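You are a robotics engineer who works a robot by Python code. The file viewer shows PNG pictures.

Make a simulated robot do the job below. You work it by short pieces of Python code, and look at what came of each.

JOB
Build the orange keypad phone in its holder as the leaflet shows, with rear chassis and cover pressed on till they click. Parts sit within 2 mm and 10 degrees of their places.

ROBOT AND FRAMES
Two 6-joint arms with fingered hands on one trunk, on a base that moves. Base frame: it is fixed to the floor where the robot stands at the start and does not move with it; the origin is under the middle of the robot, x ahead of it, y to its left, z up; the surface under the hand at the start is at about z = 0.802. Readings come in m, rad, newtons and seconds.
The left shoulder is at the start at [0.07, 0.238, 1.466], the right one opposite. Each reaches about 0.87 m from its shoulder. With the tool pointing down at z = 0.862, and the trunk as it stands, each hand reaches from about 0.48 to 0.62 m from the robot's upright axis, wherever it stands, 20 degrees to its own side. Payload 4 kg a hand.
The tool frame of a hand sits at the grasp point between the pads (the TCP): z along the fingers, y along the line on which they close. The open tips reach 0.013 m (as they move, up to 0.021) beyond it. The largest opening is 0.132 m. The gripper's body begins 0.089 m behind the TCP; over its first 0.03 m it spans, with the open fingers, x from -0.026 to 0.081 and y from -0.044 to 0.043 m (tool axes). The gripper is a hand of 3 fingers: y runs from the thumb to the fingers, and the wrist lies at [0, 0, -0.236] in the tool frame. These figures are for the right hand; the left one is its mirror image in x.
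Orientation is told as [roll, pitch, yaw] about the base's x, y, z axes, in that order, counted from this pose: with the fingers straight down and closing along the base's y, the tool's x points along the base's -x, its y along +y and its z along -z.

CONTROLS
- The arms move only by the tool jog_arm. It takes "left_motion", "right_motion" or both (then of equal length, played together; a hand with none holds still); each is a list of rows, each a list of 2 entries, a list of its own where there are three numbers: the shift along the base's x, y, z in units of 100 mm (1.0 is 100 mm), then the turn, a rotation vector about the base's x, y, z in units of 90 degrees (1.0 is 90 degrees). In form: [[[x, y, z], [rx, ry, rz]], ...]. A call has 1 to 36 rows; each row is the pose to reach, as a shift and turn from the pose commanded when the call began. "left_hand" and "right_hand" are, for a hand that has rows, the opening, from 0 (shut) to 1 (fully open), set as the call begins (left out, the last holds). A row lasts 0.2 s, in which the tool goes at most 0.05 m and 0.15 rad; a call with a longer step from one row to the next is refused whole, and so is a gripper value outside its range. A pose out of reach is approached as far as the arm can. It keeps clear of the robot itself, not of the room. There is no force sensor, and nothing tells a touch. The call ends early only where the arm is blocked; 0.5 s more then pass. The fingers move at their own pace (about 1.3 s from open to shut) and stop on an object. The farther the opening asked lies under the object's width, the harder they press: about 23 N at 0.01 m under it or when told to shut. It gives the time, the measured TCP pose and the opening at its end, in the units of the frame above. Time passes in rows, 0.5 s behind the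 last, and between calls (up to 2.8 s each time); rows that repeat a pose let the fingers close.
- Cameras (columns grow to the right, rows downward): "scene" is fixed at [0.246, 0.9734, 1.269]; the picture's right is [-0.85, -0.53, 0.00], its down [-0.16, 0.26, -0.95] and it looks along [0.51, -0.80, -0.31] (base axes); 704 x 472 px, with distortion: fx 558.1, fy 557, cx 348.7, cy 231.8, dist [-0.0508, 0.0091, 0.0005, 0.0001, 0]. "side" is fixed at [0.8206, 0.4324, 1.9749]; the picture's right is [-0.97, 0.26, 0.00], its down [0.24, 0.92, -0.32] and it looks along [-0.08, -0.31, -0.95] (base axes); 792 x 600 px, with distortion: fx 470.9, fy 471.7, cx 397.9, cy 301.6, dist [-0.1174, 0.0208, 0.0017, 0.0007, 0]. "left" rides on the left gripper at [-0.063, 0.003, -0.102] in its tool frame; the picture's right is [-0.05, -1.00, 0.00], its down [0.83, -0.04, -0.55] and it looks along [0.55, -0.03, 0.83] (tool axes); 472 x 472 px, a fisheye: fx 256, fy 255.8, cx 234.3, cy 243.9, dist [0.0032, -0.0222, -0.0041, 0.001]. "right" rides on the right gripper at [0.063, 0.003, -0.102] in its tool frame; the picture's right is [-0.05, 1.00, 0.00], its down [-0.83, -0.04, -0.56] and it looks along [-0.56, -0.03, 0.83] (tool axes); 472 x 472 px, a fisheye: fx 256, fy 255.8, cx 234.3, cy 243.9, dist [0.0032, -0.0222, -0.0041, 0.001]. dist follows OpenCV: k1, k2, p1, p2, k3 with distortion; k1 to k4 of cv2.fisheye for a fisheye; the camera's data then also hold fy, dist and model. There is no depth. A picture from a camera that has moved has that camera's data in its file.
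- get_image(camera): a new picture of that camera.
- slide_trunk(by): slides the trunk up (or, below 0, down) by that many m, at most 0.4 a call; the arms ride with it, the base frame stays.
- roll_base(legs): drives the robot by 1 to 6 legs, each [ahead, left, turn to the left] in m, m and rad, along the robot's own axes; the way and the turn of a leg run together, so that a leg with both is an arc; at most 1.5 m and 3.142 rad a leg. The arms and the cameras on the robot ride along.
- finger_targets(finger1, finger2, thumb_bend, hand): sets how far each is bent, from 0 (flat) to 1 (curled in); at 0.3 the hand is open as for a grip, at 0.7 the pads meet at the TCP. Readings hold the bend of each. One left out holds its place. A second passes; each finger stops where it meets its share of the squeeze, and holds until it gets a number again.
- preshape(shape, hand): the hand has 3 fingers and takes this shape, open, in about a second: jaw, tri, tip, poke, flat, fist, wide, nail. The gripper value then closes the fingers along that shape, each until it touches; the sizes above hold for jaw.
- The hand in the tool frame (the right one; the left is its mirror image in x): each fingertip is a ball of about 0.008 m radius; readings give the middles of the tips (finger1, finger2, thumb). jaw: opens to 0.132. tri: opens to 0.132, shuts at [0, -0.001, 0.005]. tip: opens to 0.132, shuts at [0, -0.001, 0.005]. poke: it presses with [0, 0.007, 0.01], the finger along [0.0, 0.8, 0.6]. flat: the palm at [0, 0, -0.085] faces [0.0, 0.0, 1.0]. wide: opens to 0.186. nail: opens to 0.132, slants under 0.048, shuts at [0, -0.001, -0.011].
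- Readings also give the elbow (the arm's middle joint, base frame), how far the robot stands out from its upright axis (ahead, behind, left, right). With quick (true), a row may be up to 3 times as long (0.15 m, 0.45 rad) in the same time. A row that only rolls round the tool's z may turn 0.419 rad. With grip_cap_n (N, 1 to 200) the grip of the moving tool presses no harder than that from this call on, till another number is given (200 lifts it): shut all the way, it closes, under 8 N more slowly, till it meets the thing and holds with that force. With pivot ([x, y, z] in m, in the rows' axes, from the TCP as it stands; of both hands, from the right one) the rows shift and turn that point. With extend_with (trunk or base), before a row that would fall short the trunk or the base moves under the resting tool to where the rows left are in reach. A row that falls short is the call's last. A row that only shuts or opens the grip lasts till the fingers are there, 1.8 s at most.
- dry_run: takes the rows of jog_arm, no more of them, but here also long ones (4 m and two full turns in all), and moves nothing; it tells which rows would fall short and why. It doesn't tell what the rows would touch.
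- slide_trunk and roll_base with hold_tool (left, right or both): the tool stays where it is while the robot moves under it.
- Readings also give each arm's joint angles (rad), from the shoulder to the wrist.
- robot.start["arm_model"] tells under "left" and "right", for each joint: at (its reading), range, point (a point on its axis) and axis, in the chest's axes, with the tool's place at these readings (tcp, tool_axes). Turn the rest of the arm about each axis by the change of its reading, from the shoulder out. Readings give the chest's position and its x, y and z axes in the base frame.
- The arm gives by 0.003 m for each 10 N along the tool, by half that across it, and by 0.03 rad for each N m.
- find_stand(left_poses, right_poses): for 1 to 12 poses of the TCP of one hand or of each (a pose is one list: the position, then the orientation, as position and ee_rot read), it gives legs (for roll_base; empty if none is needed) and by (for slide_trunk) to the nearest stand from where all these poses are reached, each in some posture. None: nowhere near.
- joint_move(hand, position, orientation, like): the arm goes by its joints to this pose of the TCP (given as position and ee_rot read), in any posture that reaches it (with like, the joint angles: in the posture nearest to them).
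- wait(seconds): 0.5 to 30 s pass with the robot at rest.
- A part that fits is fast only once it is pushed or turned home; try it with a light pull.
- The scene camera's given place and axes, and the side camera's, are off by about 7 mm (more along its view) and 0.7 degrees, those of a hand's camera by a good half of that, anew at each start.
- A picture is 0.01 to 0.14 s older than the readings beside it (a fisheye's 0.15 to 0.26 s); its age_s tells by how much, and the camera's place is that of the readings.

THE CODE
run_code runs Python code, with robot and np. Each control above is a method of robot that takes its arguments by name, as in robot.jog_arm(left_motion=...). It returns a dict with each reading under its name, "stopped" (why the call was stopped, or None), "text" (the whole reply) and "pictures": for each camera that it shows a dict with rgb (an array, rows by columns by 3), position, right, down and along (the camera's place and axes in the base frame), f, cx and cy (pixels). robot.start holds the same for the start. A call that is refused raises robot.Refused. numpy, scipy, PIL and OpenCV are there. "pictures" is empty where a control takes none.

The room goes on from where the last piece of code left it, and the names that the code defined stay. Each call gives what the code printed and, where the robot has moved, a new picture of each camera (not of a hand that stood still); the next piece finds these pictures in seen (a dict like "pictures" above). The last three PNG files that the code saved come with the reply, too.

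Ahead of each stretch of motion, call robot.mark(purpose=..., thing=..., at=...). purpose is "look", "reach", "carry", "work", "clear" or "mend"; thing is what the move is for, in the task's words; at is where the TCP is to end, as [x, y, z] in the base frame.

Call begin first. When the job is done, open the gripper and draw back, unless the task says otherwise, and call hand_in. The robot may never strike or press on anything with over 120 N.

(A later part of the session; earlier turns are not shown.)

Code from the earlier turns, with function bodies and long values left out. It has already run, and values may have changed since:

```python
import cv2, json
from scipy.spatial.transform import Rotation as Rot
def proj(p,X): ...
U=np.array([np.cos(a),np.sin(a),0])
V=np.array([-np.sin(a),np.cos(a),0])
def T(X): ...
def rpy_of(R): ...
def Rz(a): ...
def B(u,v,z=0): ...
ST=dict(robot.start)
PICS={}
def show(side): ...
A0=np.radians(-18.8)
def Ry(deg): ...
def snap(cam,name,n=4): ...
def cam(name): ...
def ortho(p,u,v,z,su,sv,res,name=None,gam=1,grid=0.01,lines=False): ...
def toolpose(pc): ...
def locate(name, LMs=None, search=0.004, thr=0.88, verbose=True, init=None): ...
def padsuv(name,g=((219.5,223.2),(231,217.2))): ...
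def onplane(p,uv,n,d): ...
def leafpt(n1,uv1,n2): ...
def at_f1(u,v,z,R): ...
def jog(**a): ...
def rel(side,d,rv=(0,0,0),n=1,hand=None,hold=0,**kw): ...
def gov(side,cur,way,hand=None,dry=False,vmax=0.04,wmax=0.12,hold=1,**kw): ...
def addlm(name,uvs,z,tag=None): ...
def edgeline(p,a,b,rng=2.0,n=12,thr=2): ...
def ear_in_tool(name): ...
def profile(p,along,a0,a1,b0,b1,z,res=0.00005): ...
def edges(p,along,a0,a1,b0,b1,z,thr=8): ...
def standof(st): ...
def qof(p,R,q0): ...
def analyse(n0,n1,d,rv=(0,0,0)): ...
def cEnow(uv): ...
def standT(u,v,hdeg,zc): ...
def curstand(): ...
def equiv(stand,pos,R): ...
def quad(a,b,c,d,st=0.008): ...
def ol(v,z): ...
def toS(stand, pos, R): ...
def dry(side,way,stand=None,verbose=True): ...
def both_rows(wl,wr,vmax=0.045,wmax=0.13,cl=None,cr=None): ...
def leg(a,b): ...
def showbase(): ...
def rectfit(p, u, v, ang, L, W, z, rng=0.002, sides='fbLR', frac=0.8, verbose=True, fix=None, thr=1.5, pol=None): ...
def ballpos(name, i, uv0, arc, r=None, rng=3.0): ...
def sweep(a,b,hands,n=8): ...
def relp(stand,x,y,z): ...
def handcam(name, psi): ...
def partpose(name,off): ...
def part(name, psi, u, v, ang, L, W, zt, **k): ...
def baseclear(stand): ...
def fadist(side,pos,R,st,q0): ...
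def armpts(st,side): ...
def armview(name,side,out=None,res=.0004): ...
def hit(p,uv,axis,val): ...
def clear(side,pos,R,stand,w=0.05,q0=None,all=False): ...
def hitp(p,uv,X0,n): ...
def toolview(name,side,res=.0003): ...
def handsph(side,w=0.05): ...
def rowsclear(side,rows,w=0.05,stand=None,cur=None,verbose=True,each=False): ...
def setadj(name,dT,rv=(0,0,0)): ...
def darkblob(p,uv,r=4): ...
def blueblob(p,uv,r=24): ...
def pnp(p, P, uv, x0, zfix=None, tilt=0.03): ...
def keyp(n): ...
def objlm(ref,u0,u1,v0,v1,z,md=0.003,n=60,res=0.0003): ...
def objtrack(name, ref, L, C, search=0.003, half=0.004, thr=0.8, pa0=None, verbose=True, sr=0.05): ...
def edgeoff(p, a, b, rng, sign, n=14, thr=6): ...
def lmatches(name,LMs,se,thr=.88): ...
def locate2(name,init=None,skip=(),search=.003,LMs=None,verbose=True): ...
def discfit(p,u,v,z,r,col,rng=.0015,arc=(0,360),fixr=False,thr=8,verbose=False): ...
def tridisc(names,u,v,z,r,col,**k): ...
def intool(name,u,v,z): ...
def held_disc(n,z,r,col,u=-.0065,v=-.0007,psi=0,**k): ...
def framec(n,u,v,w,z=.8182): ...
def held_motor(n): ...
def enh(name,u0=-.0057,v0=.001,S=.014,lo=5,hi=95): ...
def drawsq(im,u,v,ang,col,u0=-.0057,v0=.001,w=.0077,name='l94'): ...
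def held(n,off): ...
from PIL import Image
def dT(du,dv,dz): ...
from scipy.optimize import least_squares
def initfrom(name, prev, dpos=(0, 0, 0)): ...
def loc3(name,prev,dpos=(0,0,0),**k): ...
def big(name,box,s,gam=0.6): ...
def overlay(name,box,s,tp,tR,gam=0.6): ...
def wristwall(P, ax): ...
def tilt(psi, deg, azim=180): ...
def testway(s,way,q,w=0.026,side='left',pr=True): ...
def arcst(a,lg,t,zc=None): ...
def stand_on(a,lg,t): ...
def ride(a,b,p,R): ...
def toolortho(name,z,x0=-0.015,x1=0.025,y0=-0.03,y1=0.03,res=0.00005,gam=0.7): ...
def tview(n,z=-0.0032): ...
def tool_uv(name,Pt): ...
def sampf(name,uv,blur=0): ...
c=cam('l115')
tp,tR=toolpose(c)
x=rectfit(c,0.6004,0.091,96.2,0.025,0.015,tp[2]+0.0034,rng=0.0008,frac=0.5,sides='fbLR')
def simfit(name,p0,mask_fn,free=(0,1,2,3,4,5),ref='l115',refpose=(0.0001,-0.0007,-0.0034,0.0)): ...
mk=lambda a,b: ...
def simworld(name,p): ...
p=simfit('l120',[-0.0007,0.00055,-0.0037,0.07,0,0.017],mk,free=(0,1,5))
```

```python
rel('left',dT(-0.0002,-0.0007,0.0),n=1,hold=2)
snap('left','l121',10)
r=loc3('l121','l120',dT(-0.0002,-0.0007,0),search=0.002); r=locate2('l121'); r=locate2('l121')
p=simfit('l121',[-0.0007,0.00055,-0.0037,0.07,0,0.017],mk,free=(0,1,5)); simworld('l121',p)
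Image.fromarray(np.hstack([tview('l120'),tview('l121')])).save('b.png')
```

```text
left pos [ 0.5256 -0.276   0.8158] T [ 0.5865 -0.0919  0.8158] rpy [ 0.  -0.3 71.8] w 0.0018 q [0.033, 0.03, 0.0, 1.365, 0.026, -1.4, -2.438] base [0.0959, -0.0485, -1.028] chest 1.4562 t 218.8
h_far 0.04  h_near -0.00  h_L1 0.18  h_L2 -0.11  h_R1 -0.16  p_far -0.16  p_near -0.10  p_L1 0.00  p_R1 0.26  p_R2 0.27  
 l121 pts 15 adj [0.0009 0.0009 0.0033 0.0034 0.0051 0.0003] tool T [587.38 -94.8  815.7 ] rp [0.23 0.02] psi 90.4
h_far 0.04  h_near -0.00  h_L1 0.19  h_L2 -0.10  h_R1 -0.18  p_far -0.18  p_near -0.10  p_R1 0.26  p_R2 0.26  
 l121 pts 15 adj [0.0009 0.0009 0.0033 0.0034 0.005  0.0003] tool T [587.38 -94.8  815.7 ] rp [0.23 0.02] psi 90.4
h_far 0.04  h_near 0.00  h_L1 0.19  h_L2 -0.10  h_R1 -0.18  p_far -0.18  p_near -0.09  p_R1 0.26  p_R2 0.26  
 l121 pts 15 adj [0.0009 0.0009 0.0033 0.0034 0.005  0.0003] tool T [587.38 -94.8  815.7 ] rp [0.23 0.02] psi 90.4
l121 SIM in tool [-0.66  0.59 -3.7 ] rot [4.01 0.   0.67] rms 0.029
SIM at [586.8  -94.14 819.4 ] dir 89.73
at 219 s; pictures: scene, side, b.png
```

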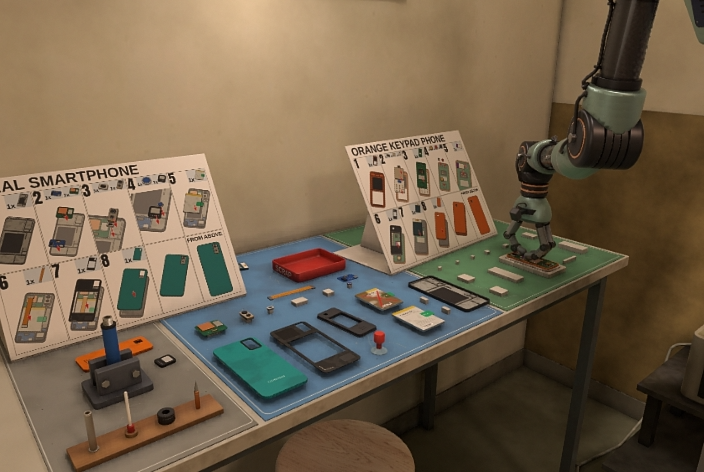

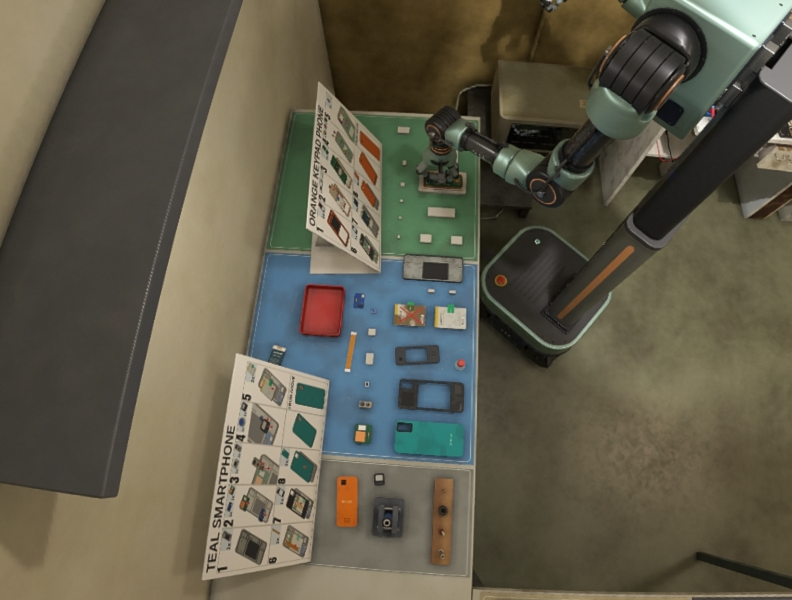

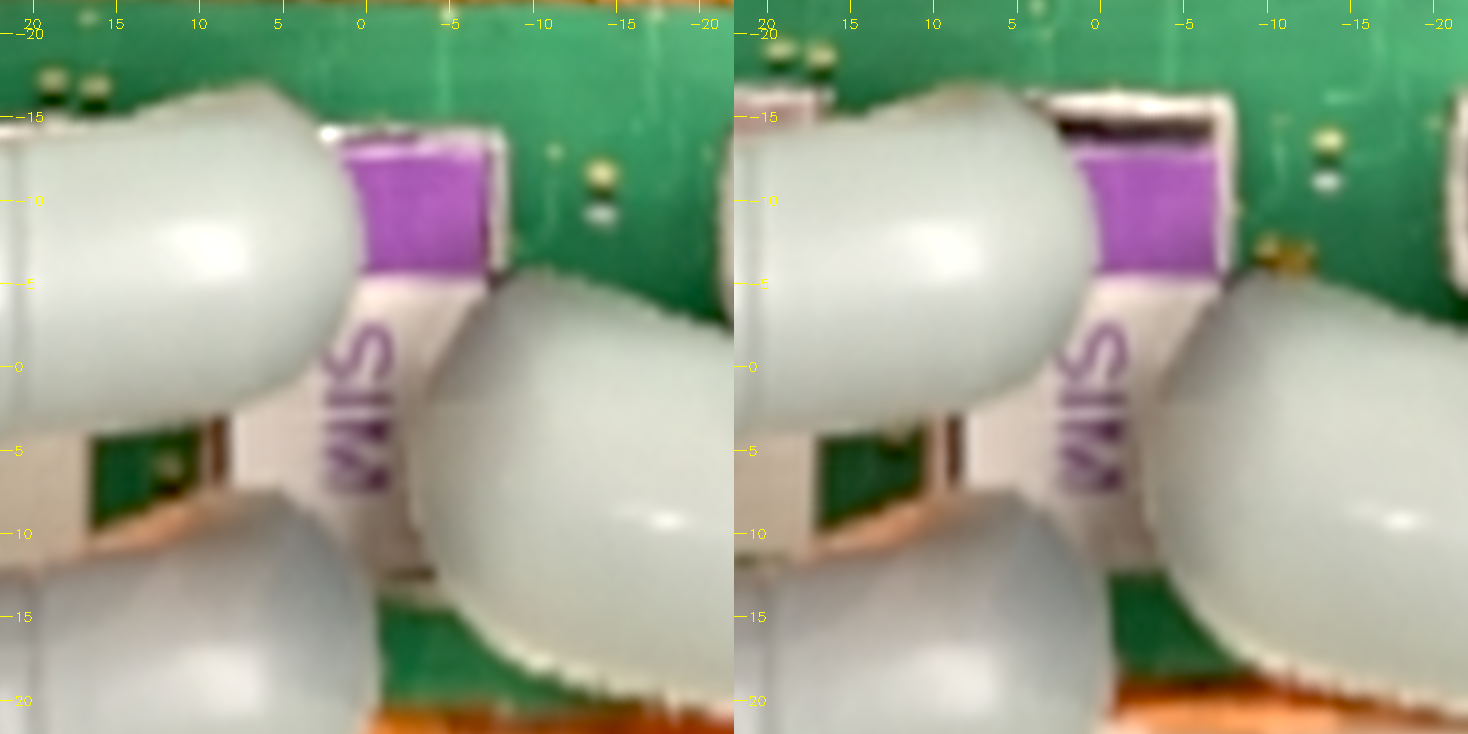

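```python
def fine(du,dv,dz=0.0,yaw=0.0,**k):
    d=dT(du,dv,0); om=np.cross(np.array([0,0,-0.236]),d)/0.236**2
    rel('left',d+np.array([0,0,dz]),rv=om+np.array([0,0,np.radians(yaw)]),n=1,hold=2,**k)
d=dT(-0.00085,0.0011,0); om=np.cross(np.array([0,0,-0.236]),d)/0.236**2; print(d, np.cross(om,[0,0,-0.236]))
fine(-0.00085,0.0011)
snap('left','l122',10)
r=loc3('l122','l121',dT(-0.0005,0.0006,0),search=0.002); r=locate2('l122'); r=locate2('l122')
p=simfit('l122',[-0.0007,0.00055,-0.0037,0.07,0,0.017],mk,free=(0,1,5)); simworld('l122',p)
Image.fromarray(np.hstack([tview('l121'),tview('l122')])).save('b.png')
```

```text
[-0.0005  0.0013  0.    ] [-0.0005  0.0013  0.    ]
left pos [ 0.5263 -0.2756  0.8166] T [ 0.587  -0.0913  0.8166] rpy [ 0.  -0.3 71.8] w 0.0018 q [0.026, 0.031, 0.0, 1.374, 0.028, -1.401, -2.438] base [0.0959, -0.0485, -1.028] chest 1.4562 t 219.5
h_far 0.01  h_near -0.04  h_L1 0.24  h_L2 -0.07  h_R1 -0.04  p_far -0.10  p_near -0.13  p_R1 0.13  
 l122 pts 15 adj [0.0003 0.001  0.0045 0.0021 0.0047 0.0006] tool T [586.08 -93.36 815.89] rp [ 0.25 -0.05] psi 90.41
h_far 0.01  h_near -0.04  h_L1 0.25  h_L2 -0.07  h_R1 -0.05  p_far -0.11  p_near -0.14  p_R1 0.14  
 l122 pts 15 adj [0.0002 0.001  0.0045 0.0021 0.0045 0.0006] tool T [586.07 -93.36 815.89] rp [ 0.24 -0.05] psi 90.42
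h_far 0.01  h_near -0.04  h_L1 0.25  h_L2 -0.07  h_R1 -0.05  p_far -0.11  p_near -0.14  p_R1 0.14  
 l122 pts 15 adj [0.0002 0.001  0.0045 0.0021 0.0045 0.0006] tool T [586.07 -93.36 815.89] rp [ 0.24 -0.05] psi 90.42
l122 SIM in tool [-0.71  0.55 -3.7 ] rot [4.01 0.   1.34] rms 0.0312
SIM at [585.53 -92.65 819.59] dir 89.08
at 220 s; pictures: scene, side, b.png
```

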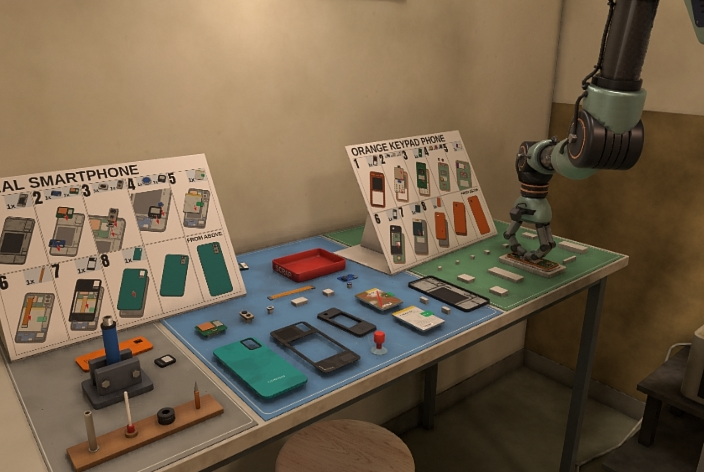

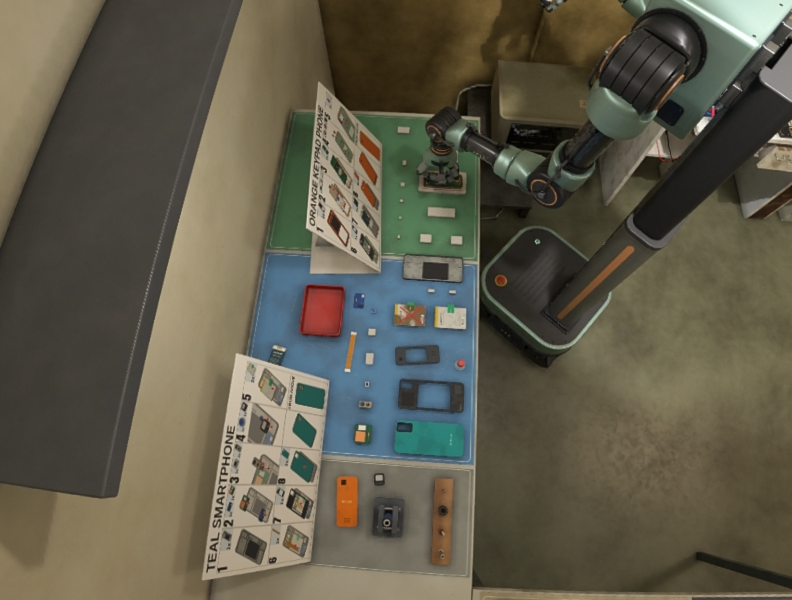

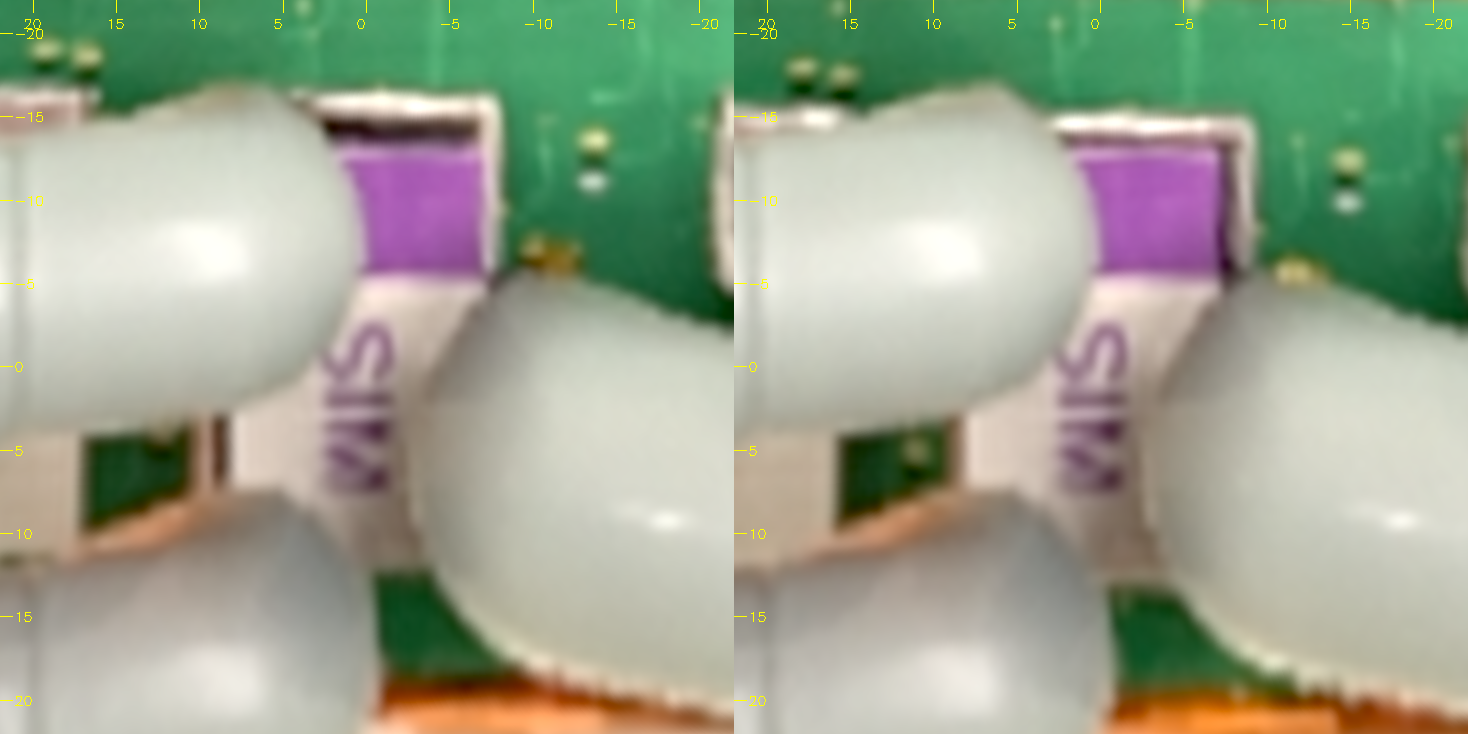

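```python
robot.mark(purpose='clear', thing='SIM card', at=[0.5263,-0.2756,0.8166])
rel('left',(0,0,0),n=1,hand=0.12,hold=3)
print(ST['left_fingertips'])
snap('left','l123',10)
r=loc3('l123','l122',search=0.002); r=locate2('l123'); r=locate2('l123')
Image.fromarray(np.hstack([tview('l122'),tview('l123',-0.0012)])).save('b.png')
```

```text
left pos [ 0.5265 -0.2758  0.8166] T [ 0.5873 -0.0914  0.8166] rpy [ 0.  -0.3 71.8] w 0.0167 q [0.026, 0.031, 0.0, 1.374, 0.028, -1.401, -2.438] base [0.0959, -0.0485, -1.028] chest 1.4562 t 221.4
[[-0.0117, 0.016, -0.0106], [0.0123, 0.0158, -0.0103], [0.0005, -0.0171, -0.0125]]
h_far 0.07  h_near -0.05  h_L1 0.20  h_L2 -0.13  h_R1 -0.09  p_far -0.06  p_near -0.10  p_R1 0.12  
 l123 pts 18 adj [0.0005 0.0009 0.0046 0.0028 0.0055 0.0012] tool T [586.35 -93.53 815.85] rp [ 0.3  -0.01] psi 90.42
h_far 0.05  h_near -0.05  h_L1 0.20  h_L2 -0.13  h_R1 -0.10  p_far -0.05  p_near -0.10  p_R1 0.12  
 l123 pts 18 adj [0.0004 0.0009 0.0045 0.0027 0.0054 0.0012] tool T [586.35 -93.52 815.86] rp [ 0.3  -0.02] psi 90.42
h_far 0.06  h_near -0.06  h_L1 0.20  h_L2 -0.12  h_R1 -0.10  p_far -0.06  p_near -0.11  p_R1 0.14  
 l123 pts 18 adj [0.0005 0.0009 0.0046 0.0027 0.0055 0.0013] tool T [586.36 -93.52 815.85] rp [ 0.31 -0.01] psi 90.42
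at 221 s; pictures: scene, left, side, b.png
```

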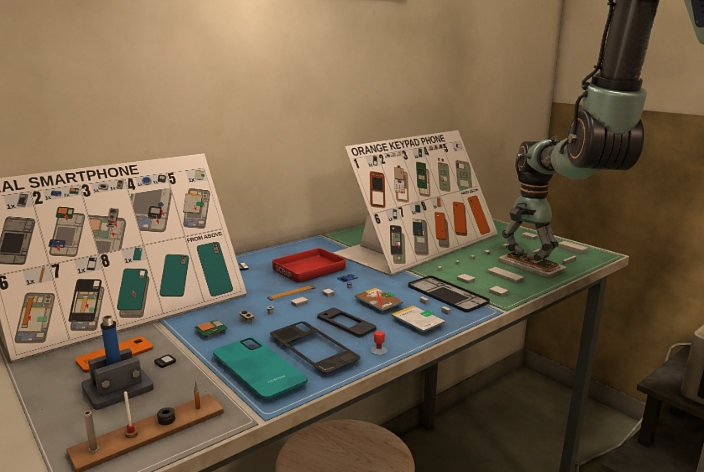

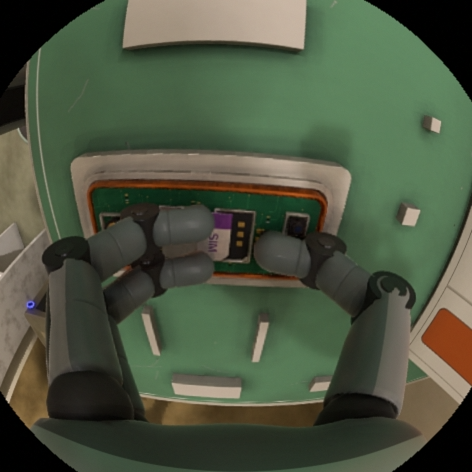

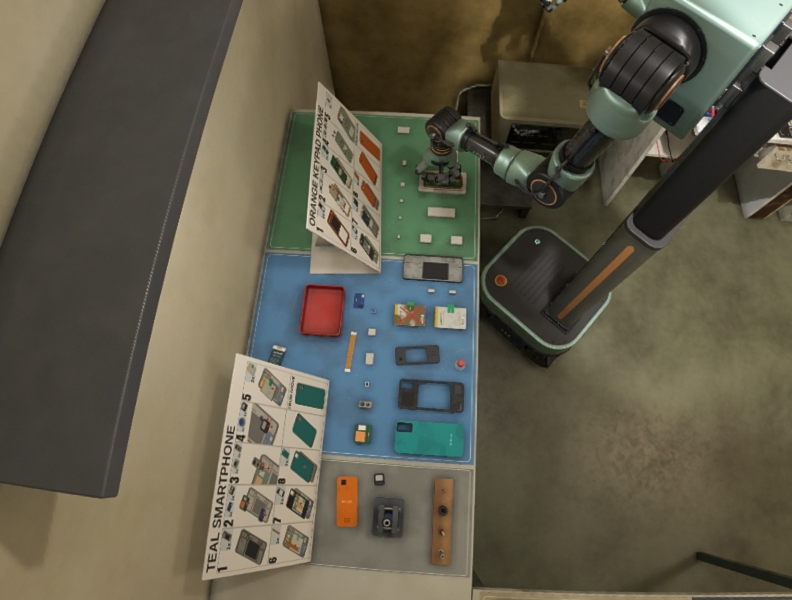

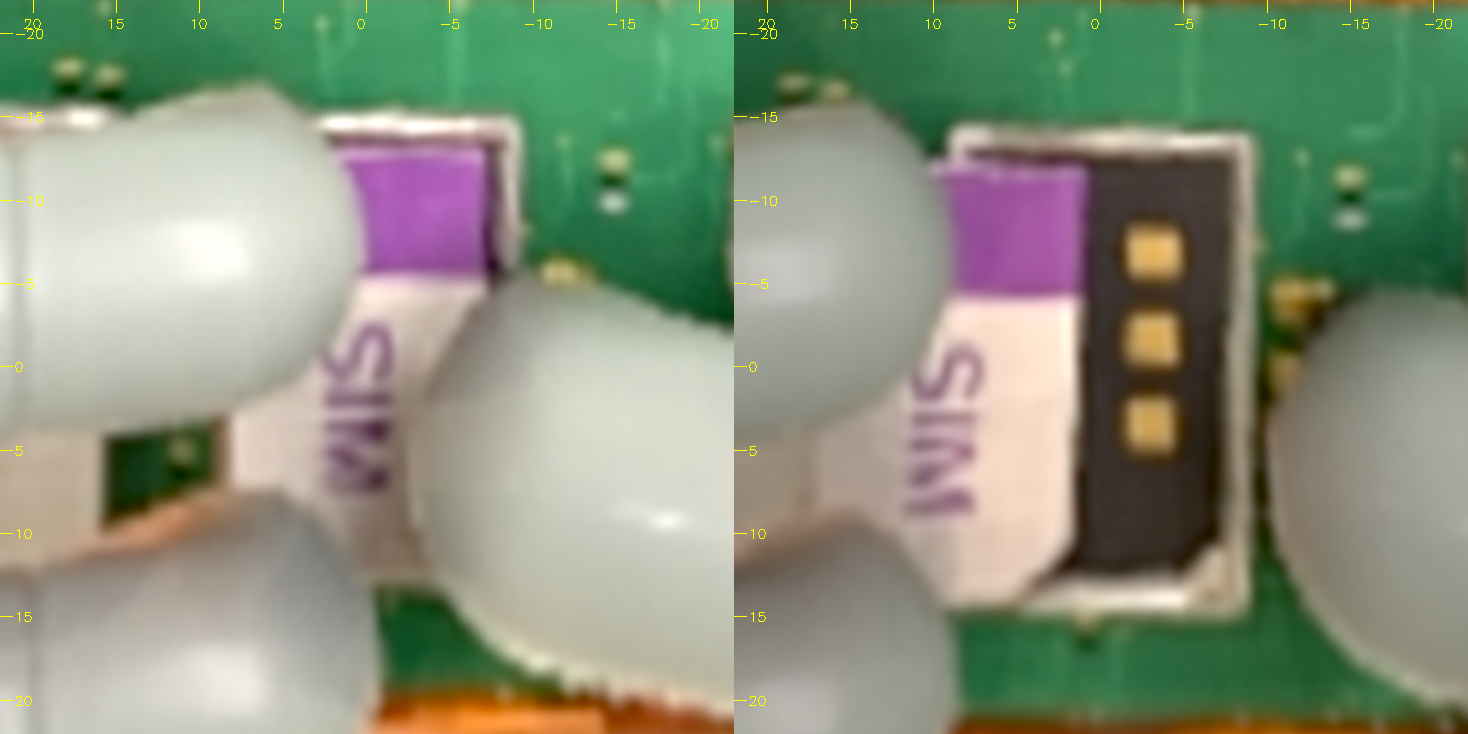

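```python
D_=[]
for n,p in PICS.items():
    st=p.get('st')
    if not isinstance(st,dict): continue
    for s in ('left','right'):
        if st.get(s+'_shape')=='nail' and s+'_fingertips' in st:
            f=np.array(st[s+'_fingertips'])*1000
            D_.append((round(st[s+'_width']*1000,1),s,tuple(f[0,1:].round(1)),tuple(f[1,1:].round(1)),tuple(f[2,1:].round(1)),tuple(st[s+'_bend']),n))
D_.sort(key=lambda d:d[0]); seen_=set()
for d in D_:
    k=d[1:5]
    if k in seen_: continue
    seen_.add(k)
    if d[0]>12: print(d[0],d[1],[float(x) for x in d[2]],[float(x) for x in d[3]],[float(x) for x in d[4]],d[5],d[6])
Image.fromarray(big('l123',(130,185,340,305),7,0.8)).save('a.png')
snap('scene','c123',16)
Image.fromarray(big('c123',(495,205,575,280),12,0.8)).save('b.png')
```

```text
12.4 right [13.5, -12.3] [14.8, -10.6] [-16.1, -10.5] (0.72, 0.71, 0.55) r36
12.7 right [14.2, -10.9] [14.8, -10.6] [-14.6, -11.2] (0.72, 0.71, 0.56) r37
13.1 right [15.2, -10.7] [15.3, -11.4] [-14.9, -12.0] (0.71, 0.71, 0.56) r26
13.3 left [15.5, -10.7] [14.6, -9.7] [-15.8, -12.1] (0.72, 0.71, 0.56) l81
13.5 right [13.7, -10.5] [13.9, -10.9] [-16.0, -12.4] (0.72, 0.72, 0.56) r28
14.7 left [15.6, -11.4] [16.0, -10.1] [-18.7, -12.0] (0.71, 0.71, 0.54) l114
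15.4 left [9.6, -11.1] [17.4, -10.4] [-20.2, -12.0] (0.74, 0.7, 0.52) l109
15.4 left [15.6, -11.4] [16.0, -10.1] [-17.2, -12.3] (0.71, 0.71, 0.54) l115
16.7 left [16.0, -10.6] [15.8, -10.3] [-17.1, -12.5] (0.71, 0.71, 0.55) l123
16.8 left [16.6, -10.9] [16.1, -11.7] [-17.9, -12.3] (0.71, 0.71, 0.55) l75
22.1 right [19.2, -11.2] [17.9, -11.1] [-19.9, -12.0] (0.69, 0.7, 0.53) r22
22.7 right [19.2, -11.2] [19.6, -10.7] [-19.9, -12.0] (0.69, 0.69, 0.53) r21
24.7 left [21.1, -10.9] [21.2, -10.8] [-22.4, -11.9] (0.67, 0.67, 0.5) l106
25.8 right [20.3, -9.5] [20.2, -11.2] [-22.0, -12.3] (0.67, 0.67, 0.51) r25
30.6 right [19.6, -12.0] [20.6, -11.8] [-21.0, -13.7] (0.69, 0.69, 0.52) r3b
31.8 right [24.1, -11.1] [24.5, -11.1] [-25.9, -11.7] (0.65, 0.65, 0.47) r3c
31.9 left [24.4, -10.9] [24.2, -11.2] [-25.7, -11.7] (0.65, 0.65, 0.48) l60
33.3 left [23.9, -10.7] [25.5, -11.7] [-26.2, -11.7] (0.65, 0.65, 0.48) l52
33.3 left [26.5, -10.3] [22.6, -12.3] [-22.5, -12.6] (0.64, 0.66, 0.5) l73
34.3 left [25.0, -11.2] [25.5, -11.7] [-26.2, -11.7] (0.64, 0.64, 0.48) l54
35.0 left [25.6, -10.9] [25.4, -11.3] [-26.1, -13.6] (0.65, 0.65, 0.47) l58
35.0 left [24.9, -11.0] [24.6, -11.6] [-27.6, -12.4] (0.64, 0.64, 0.47) l69
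35.6 left [26.6, -10.0] [25.9, -9.2] [-28.0, -11.3] (0.63, 0.63, 0.47) l48
35.7 left [25.9, -11.2] [26.1, -10.9] [-28.0, -11.3] (0.63, 0.63, 0.47) l50
36.3 left [26.7, -11.0] [25.7, -10.6] [-28.0, -11.3] (0.64, 0.63, 0.47) l45
37.3 left [26.1, -11.6] [25.9, -11.1] [-28.3, -12.1] (0.64, 0.64, 0.44) l65
40.0 left [29.1, -11.4] [28.9, -11.3] [-30.0, -11.6] (0.61, 0.61, 0.42) l55
40.1 left [28.4, -10.9] [28.8, -11.1] [-28.8, -11.4] (0.62, 0.62, 0.46) l74
40.4 left [28.7, -10.5] [28.4, -11.5] [-29.0, -12.0] (0.62, 0.62, 0.44) l51
42.0 left [29.1, -11.3] [29.5, -11.2] [-29.8, -11.8] (0.61, 0.62, 0.43) l72
42.6 left [30.5, -9.9] [30.0, -11.3] [-32.2, -10.9] (0.61, 0.61, 0.42) l40
43.2 left [29.8, -11.4] [31.1, -10.4] [-31.8, -11.6] (0.61, 0.6, 0.42) l66
43.6 left [30.5, -9.9] [30.0, -11.3] [-32.3, -11.7] (0.6, 0.6, 0.42) l42
52.9 right [29.5, -10.3] [28.9, -9.8] [-42.3, 1.2] (0.61, 0.61, 0.44) r3
132.1 left [73.1, 4.9] [73.7, 4.4] [-74.6, 4.2] (0.3, 0.3, 0.3) l39
at 221 s; pictures: a.png, b.png
```

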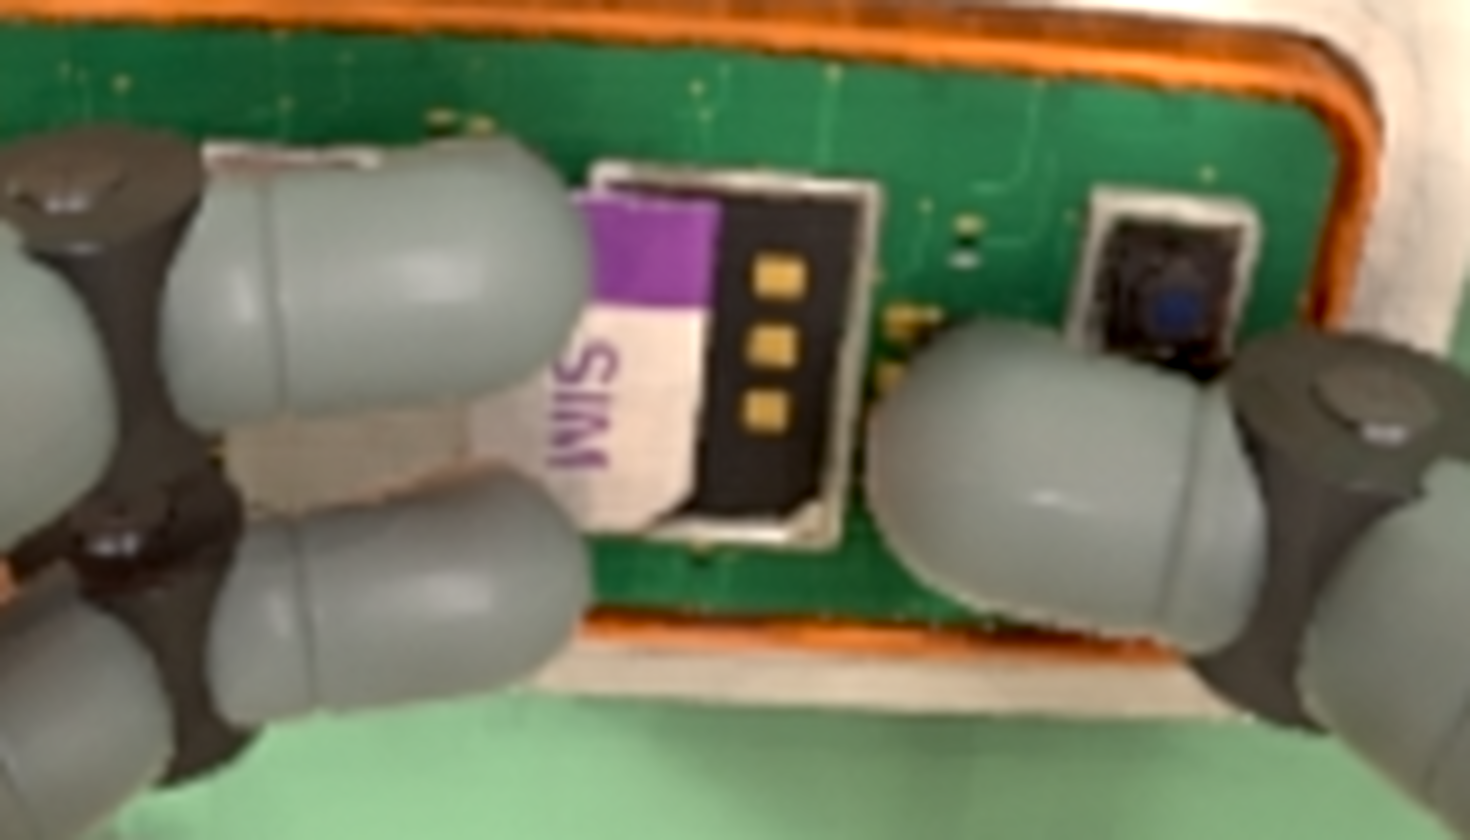

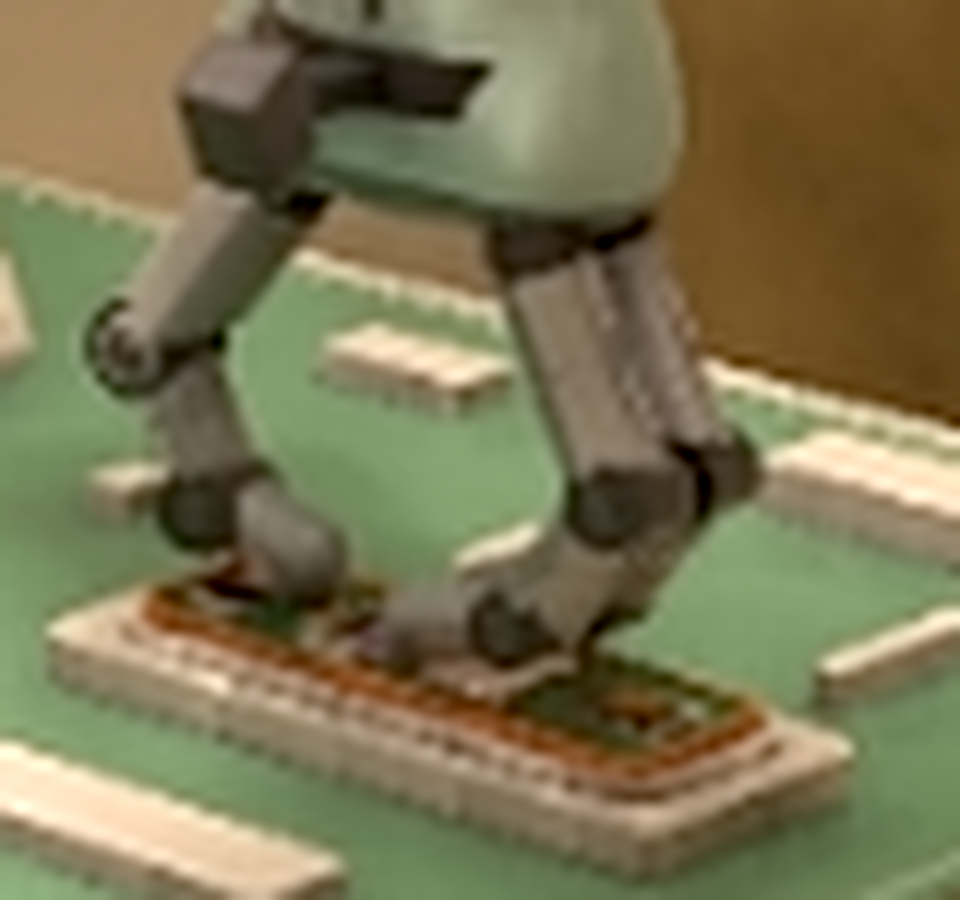

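```python
robot.mark(purpose='mend', thing='SIM card', at=[float(x) for x in B(0.588,-0.094,0.8148)])
tp,tR=toolpose(cam('l123'))
Rn=Rot.from_rotvec(V*np.radians(8)).as_matrix()@tR
thumb=np.array([0,-0.0061,-0.002]); fn=np.array([0,0.0054,-0.002])
tgt=B(0.5942,T(tp)[1]-0.0005,0.8172+0.0018)
pn=tgt-Rn@thumb
print('TCP',T(pn)*1000,'finger nail',T(pn+Rn@fn)*1000, 'wrist',T(pn+Rn@np.array([0,0,-0.236])))
rv=V*np.radians(8); d=pn-tp
rows=[]
for f,up in ((0.25,0.0022),(0.65,0.0012),(1,0),(1,0),(1,0)):
    rows.append([((d*f+np.array([0,0,up]))/0.1).tolist(),(rv*f/(np.pi/2)).tolist()])
print(np.round(d*1000,2))
r=jog(left_motion=rows,left_hand=0.04); show('left')
print(ST['left_fingertips'])
snap('left','l124',10)
r=locate('l124',search=0.006); r=locate2('l124'); r=locate2('l124')
def pview(n,z=0.8172): return ortho(cam(n),0.586,-0.093,z,0.044,0.044,0.00006,gam=0.7,grid=0.005)
Image.fromarray(np.hstack([tview('l124',-0.0028),pview('l124')[:734]])).save('b.png')
```

```text
TCP [587.8752 -94.0655 817.9026] finger nail [582.821  -94.1055 820.662 ] wrist [ 0.622  -0.0941  1.0514]
[ 1.26 -1.    2.05]
left pos [ 0.5282 -0.2769  0.8183] T [ 0.5893 -0.0919  0.8183] rpy [ 8.  -0.6 71.7] w 0.0052 q [0.122, 0.079, 0.0, 1.255, 0.159, -1.492, -2.47] base [0.0959, -0.0485, -1.028] chest 1.4563 t 222.7
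[[-0.0123, 0.0112, -0.0105], [0.0124, 0.0104, -0.0111], [-0.0004, -0.0115, -0.0116]]
l124 n 11 med 0.27 adj [ 0.0004  0.0016  0.0037  0.0016  0.0001 -0.0039] tool T [ 0.5894 -0.0937  0.8173] rpy [ 7.91 -0.46 71.52]
h_far 0.11  h_near -0.05  h_L1 0.09  h_L2 -0.04  h_R1 -0.02  p_far 0.09  p_near -0.07  p_R1 0.17  
 l124 pts 12 adj [ 0.0008  0.0014  0.0038  0.0023  0.0039 -0.003 ] tool T [589.34 -93.73 817.12] rp [ 8.12 -0.39] psi 90.25
h_far 0.12  h_near -0.05  h_L1 0.09  h_L2 -0.06  h_R1 -0.02  p_far 0.10  p_near -0.06  p_R1 0.17  
 l124 pts 12 adj [ 0.0008  0.0014  0.0038  0.0023  0.0039 -0.003 ] tool T [589.34 -93.73 817.13] rp [ 8.12 -0.39] psi 90.25
Traceback (most recent call last):
  File "code229", line 19, in <module>
    Image.fromarray(np.hstack([tview('l124',-0.0028),pview('l124')[:734]])).save('b.png')
                    ~~~~~~~~~^^^^^^^^^^^^^^^^^^^^^^^^^^^^^^^^^^^^^^^^^^^^^
ValueError: all the input array dimensions except for the concatenation axis must match exactly, but along dimension 0, the array at index 0 has size 734 and the array at index 1 has size 733
at 223 s; pictures: scene, left, side
```

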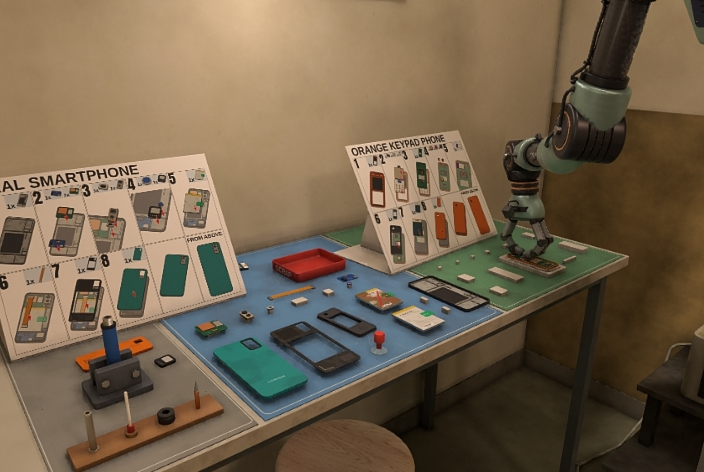

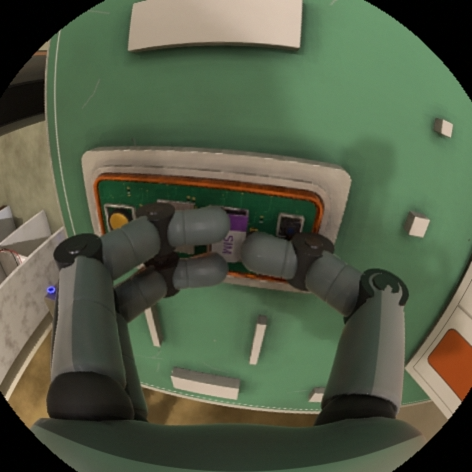

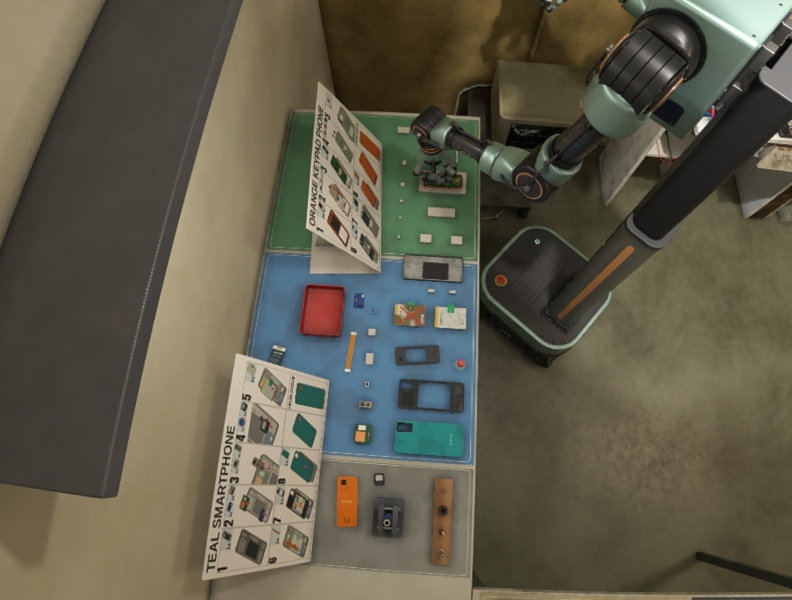

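```python
def hs(ims):
    h=min(i.shape[0] for i in ims); return np.hstack([i[:h] for i in ims])
def pview(n,z=0.8172):
    o=ortho(cam(n),0.586,-0.093,z,0.044,0.044,0.00006,gam=0.6,grid=0.005); return o
Image.fromarray(hs([tview('l124',-0.0028),pview('l124')])).save('b.png')
def tw(n,p):
    tp,tR=toolpose(cam(n)); return (T(tp+tR@(np.array(p)/1000))*1000).round(2)
mk2=lambda a,b:((b<-0.0008)&(a<-0.0045))|((a>=-0.0045)&(a<0.0095)&(b>-0.0045)&(b<0.0028)&((a>0.001)|(b<0.001)))
p=simfit('l124',[-0.0004,0.0035,-0.0031,0.0,0,0.017],mk2,free=(0,1,5)); simworld('l124',p)
print('thumb tip',tw('l124',[0,-6.0,-2.0]),'finger nail',tw('l124',[0,5.4,-2]))
```

```text
l124 SIM in tool [ 0.33  2.5  -3.1 ] rot [0.  0.  4.2] rms 0.0256
SIM at [587.3  -94.09 820.55] dir 86.1
thumb tip [595.56 -93.71 818.26] finger nail [584.28 -93.77 819.87]
at 223 s; pictures: b.png
```

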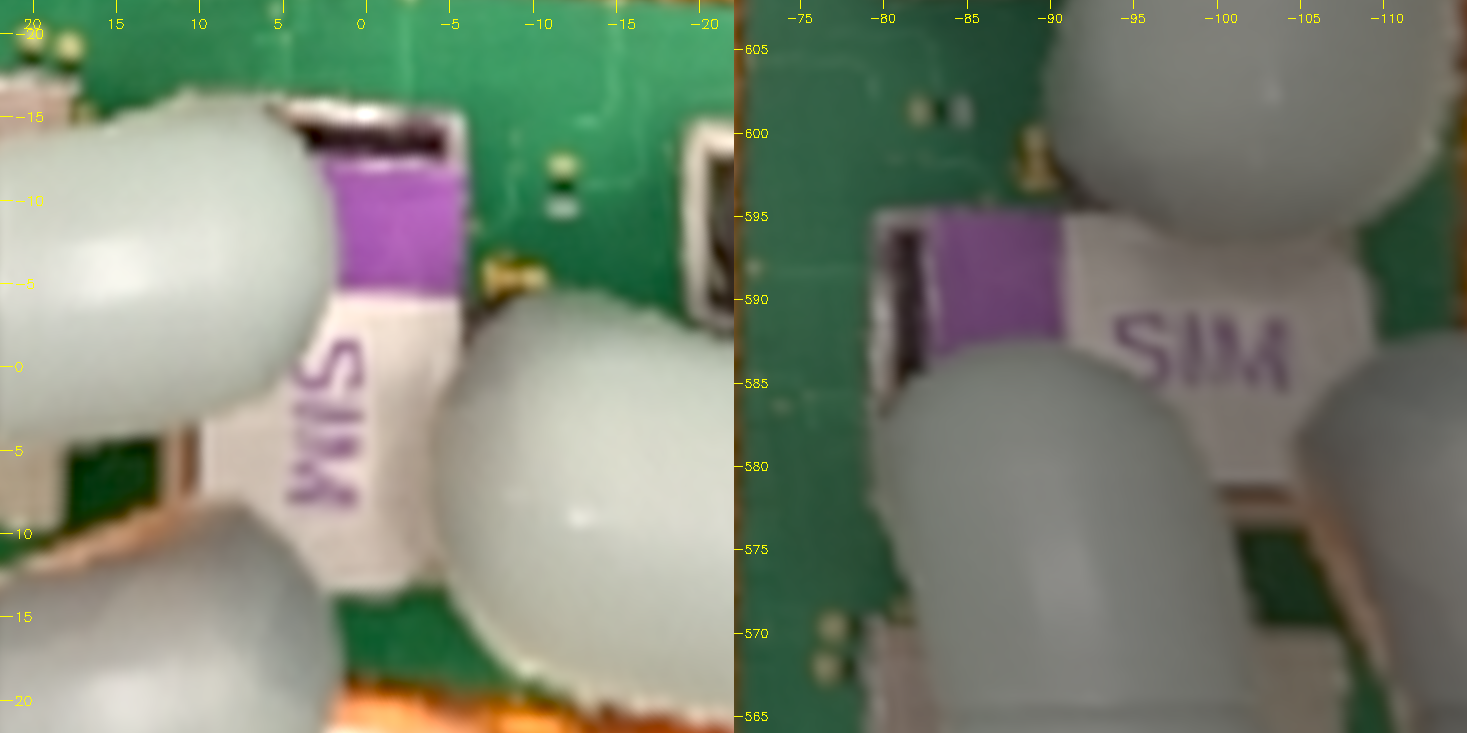

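```python
def posemove(name,Rn,pt,tgt,n=2,hold=2,up=0.0,**k):
    tp,tR=toolpose(cam(name)); pt=np.array(pt)/1000
    pn=tgt-Rn@pt; d=pn-tp; rv=Rot.from_matrix(Rn@tR.T).as_rotvec()
    rows=[[((d*f+np.array([0,0,up*(f<1)]))/0.1).tolist(),(rv*f/(np.pi/2)).tolist()] for f in list(np.arange(1,n+1)/n)+[1]*hold]
    print('shift',(np.array([d@U,d@V,d[2]])*1000).round(2),'turn',np.degrees([rv@U,rv@V,rv[2]]).round(2))
    r=jog(left_motion=rows,**k); show('left'); return d
Rn=Rot.from_rotvec(V*np.radians(12)).as_matrix()@Ry(92.0)
d=posemove('l124',Rn,[0,-6.0,-2.0],B(0.5937,-0.0931,0.8180),up=0.0005)
print(ST['left_fingertips'])
snap('left','l125',10)
r=locate('l125',search=0.006); r=locate2('l125'); r=locate2('l125')
p=simfit('l125',[-0.0002,0.0025,-0.0038,0.035,0,0.05],mk2,free=(0,1,5)); simworld('l125',p)
print('thumb tip',tw('l125',[0,-6.0,-2.0]),'finger nail',tw('l125',[0,5.4,-2]))
Image.fromarray(hs([tview('l125',-0.0028),pview('l125')])).save('b.png')
```

```text
shift [-1.92  0.42  0.16] turn [-0.05  3.88  1.73]
left pos [ 0.5254 -0.2751  0.8188] T [ 0.586  -0.0911  0.8188] rpy [11.9 -0.5 73.4] w 0.0051 q [0.154, 0.099, 0.0, 1.206, 0.229, -1.525, -2.457] base [0.0959, -0.0485, -1.028] chest 1.4563 t 223.5
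[[-0.0123, 0.0112, -0.0105], [0.0124, 0.0104, -0.0111], [-0.0004, -0.0115, -0.0116]]
l125 n 11 med 0.27 adj [ 0.0002  0.0026  0.004   0.0012 -0.0003 -0.0039] tool T [ 0.587  -0.093   0.8182] rpy [11.81 -0.23 73.21]
h_far 0.25  h_near -0.09  h_L1 -0.00  h_L2 -0.14  h_R1 0.14  p_far 0.02  p_near 0.02  p_R1 -0.41  
 l125 pts 13 adj [ 0.0003  0.0028  0.004  -0.0006  0.0013 -0.0035] tool T [586.91 -92.91 818.23] rp [11.91 -0.32] psi 91.96
h_far 0.25  h_near -0.09  h_L1 -0.01  h_L2 -0.14  h_R1 0.14  p_far 0.02  p_near 0.02  p_R1 -0.41  
 l125 pts 13 adj [ 0.0003  0.0028  0.004  -0.0006  0.0013 -0.0035] tool T [586.91 -92.91 818.23] rp [11.91 -0.32] psi 91.96
l125 SIM in tool [-0.51  3.16 -3.8 ] rot [2.01 0.   3.56] rms 0.0277
SIM at [584.59 -92.5  822.6 ] dir 88.46
thumb tip [593.19 -92.7  818.95] finger nail [582.04 -93.09 821.3 ]
at 224 s; pictures: scene, left, side, b.png
```

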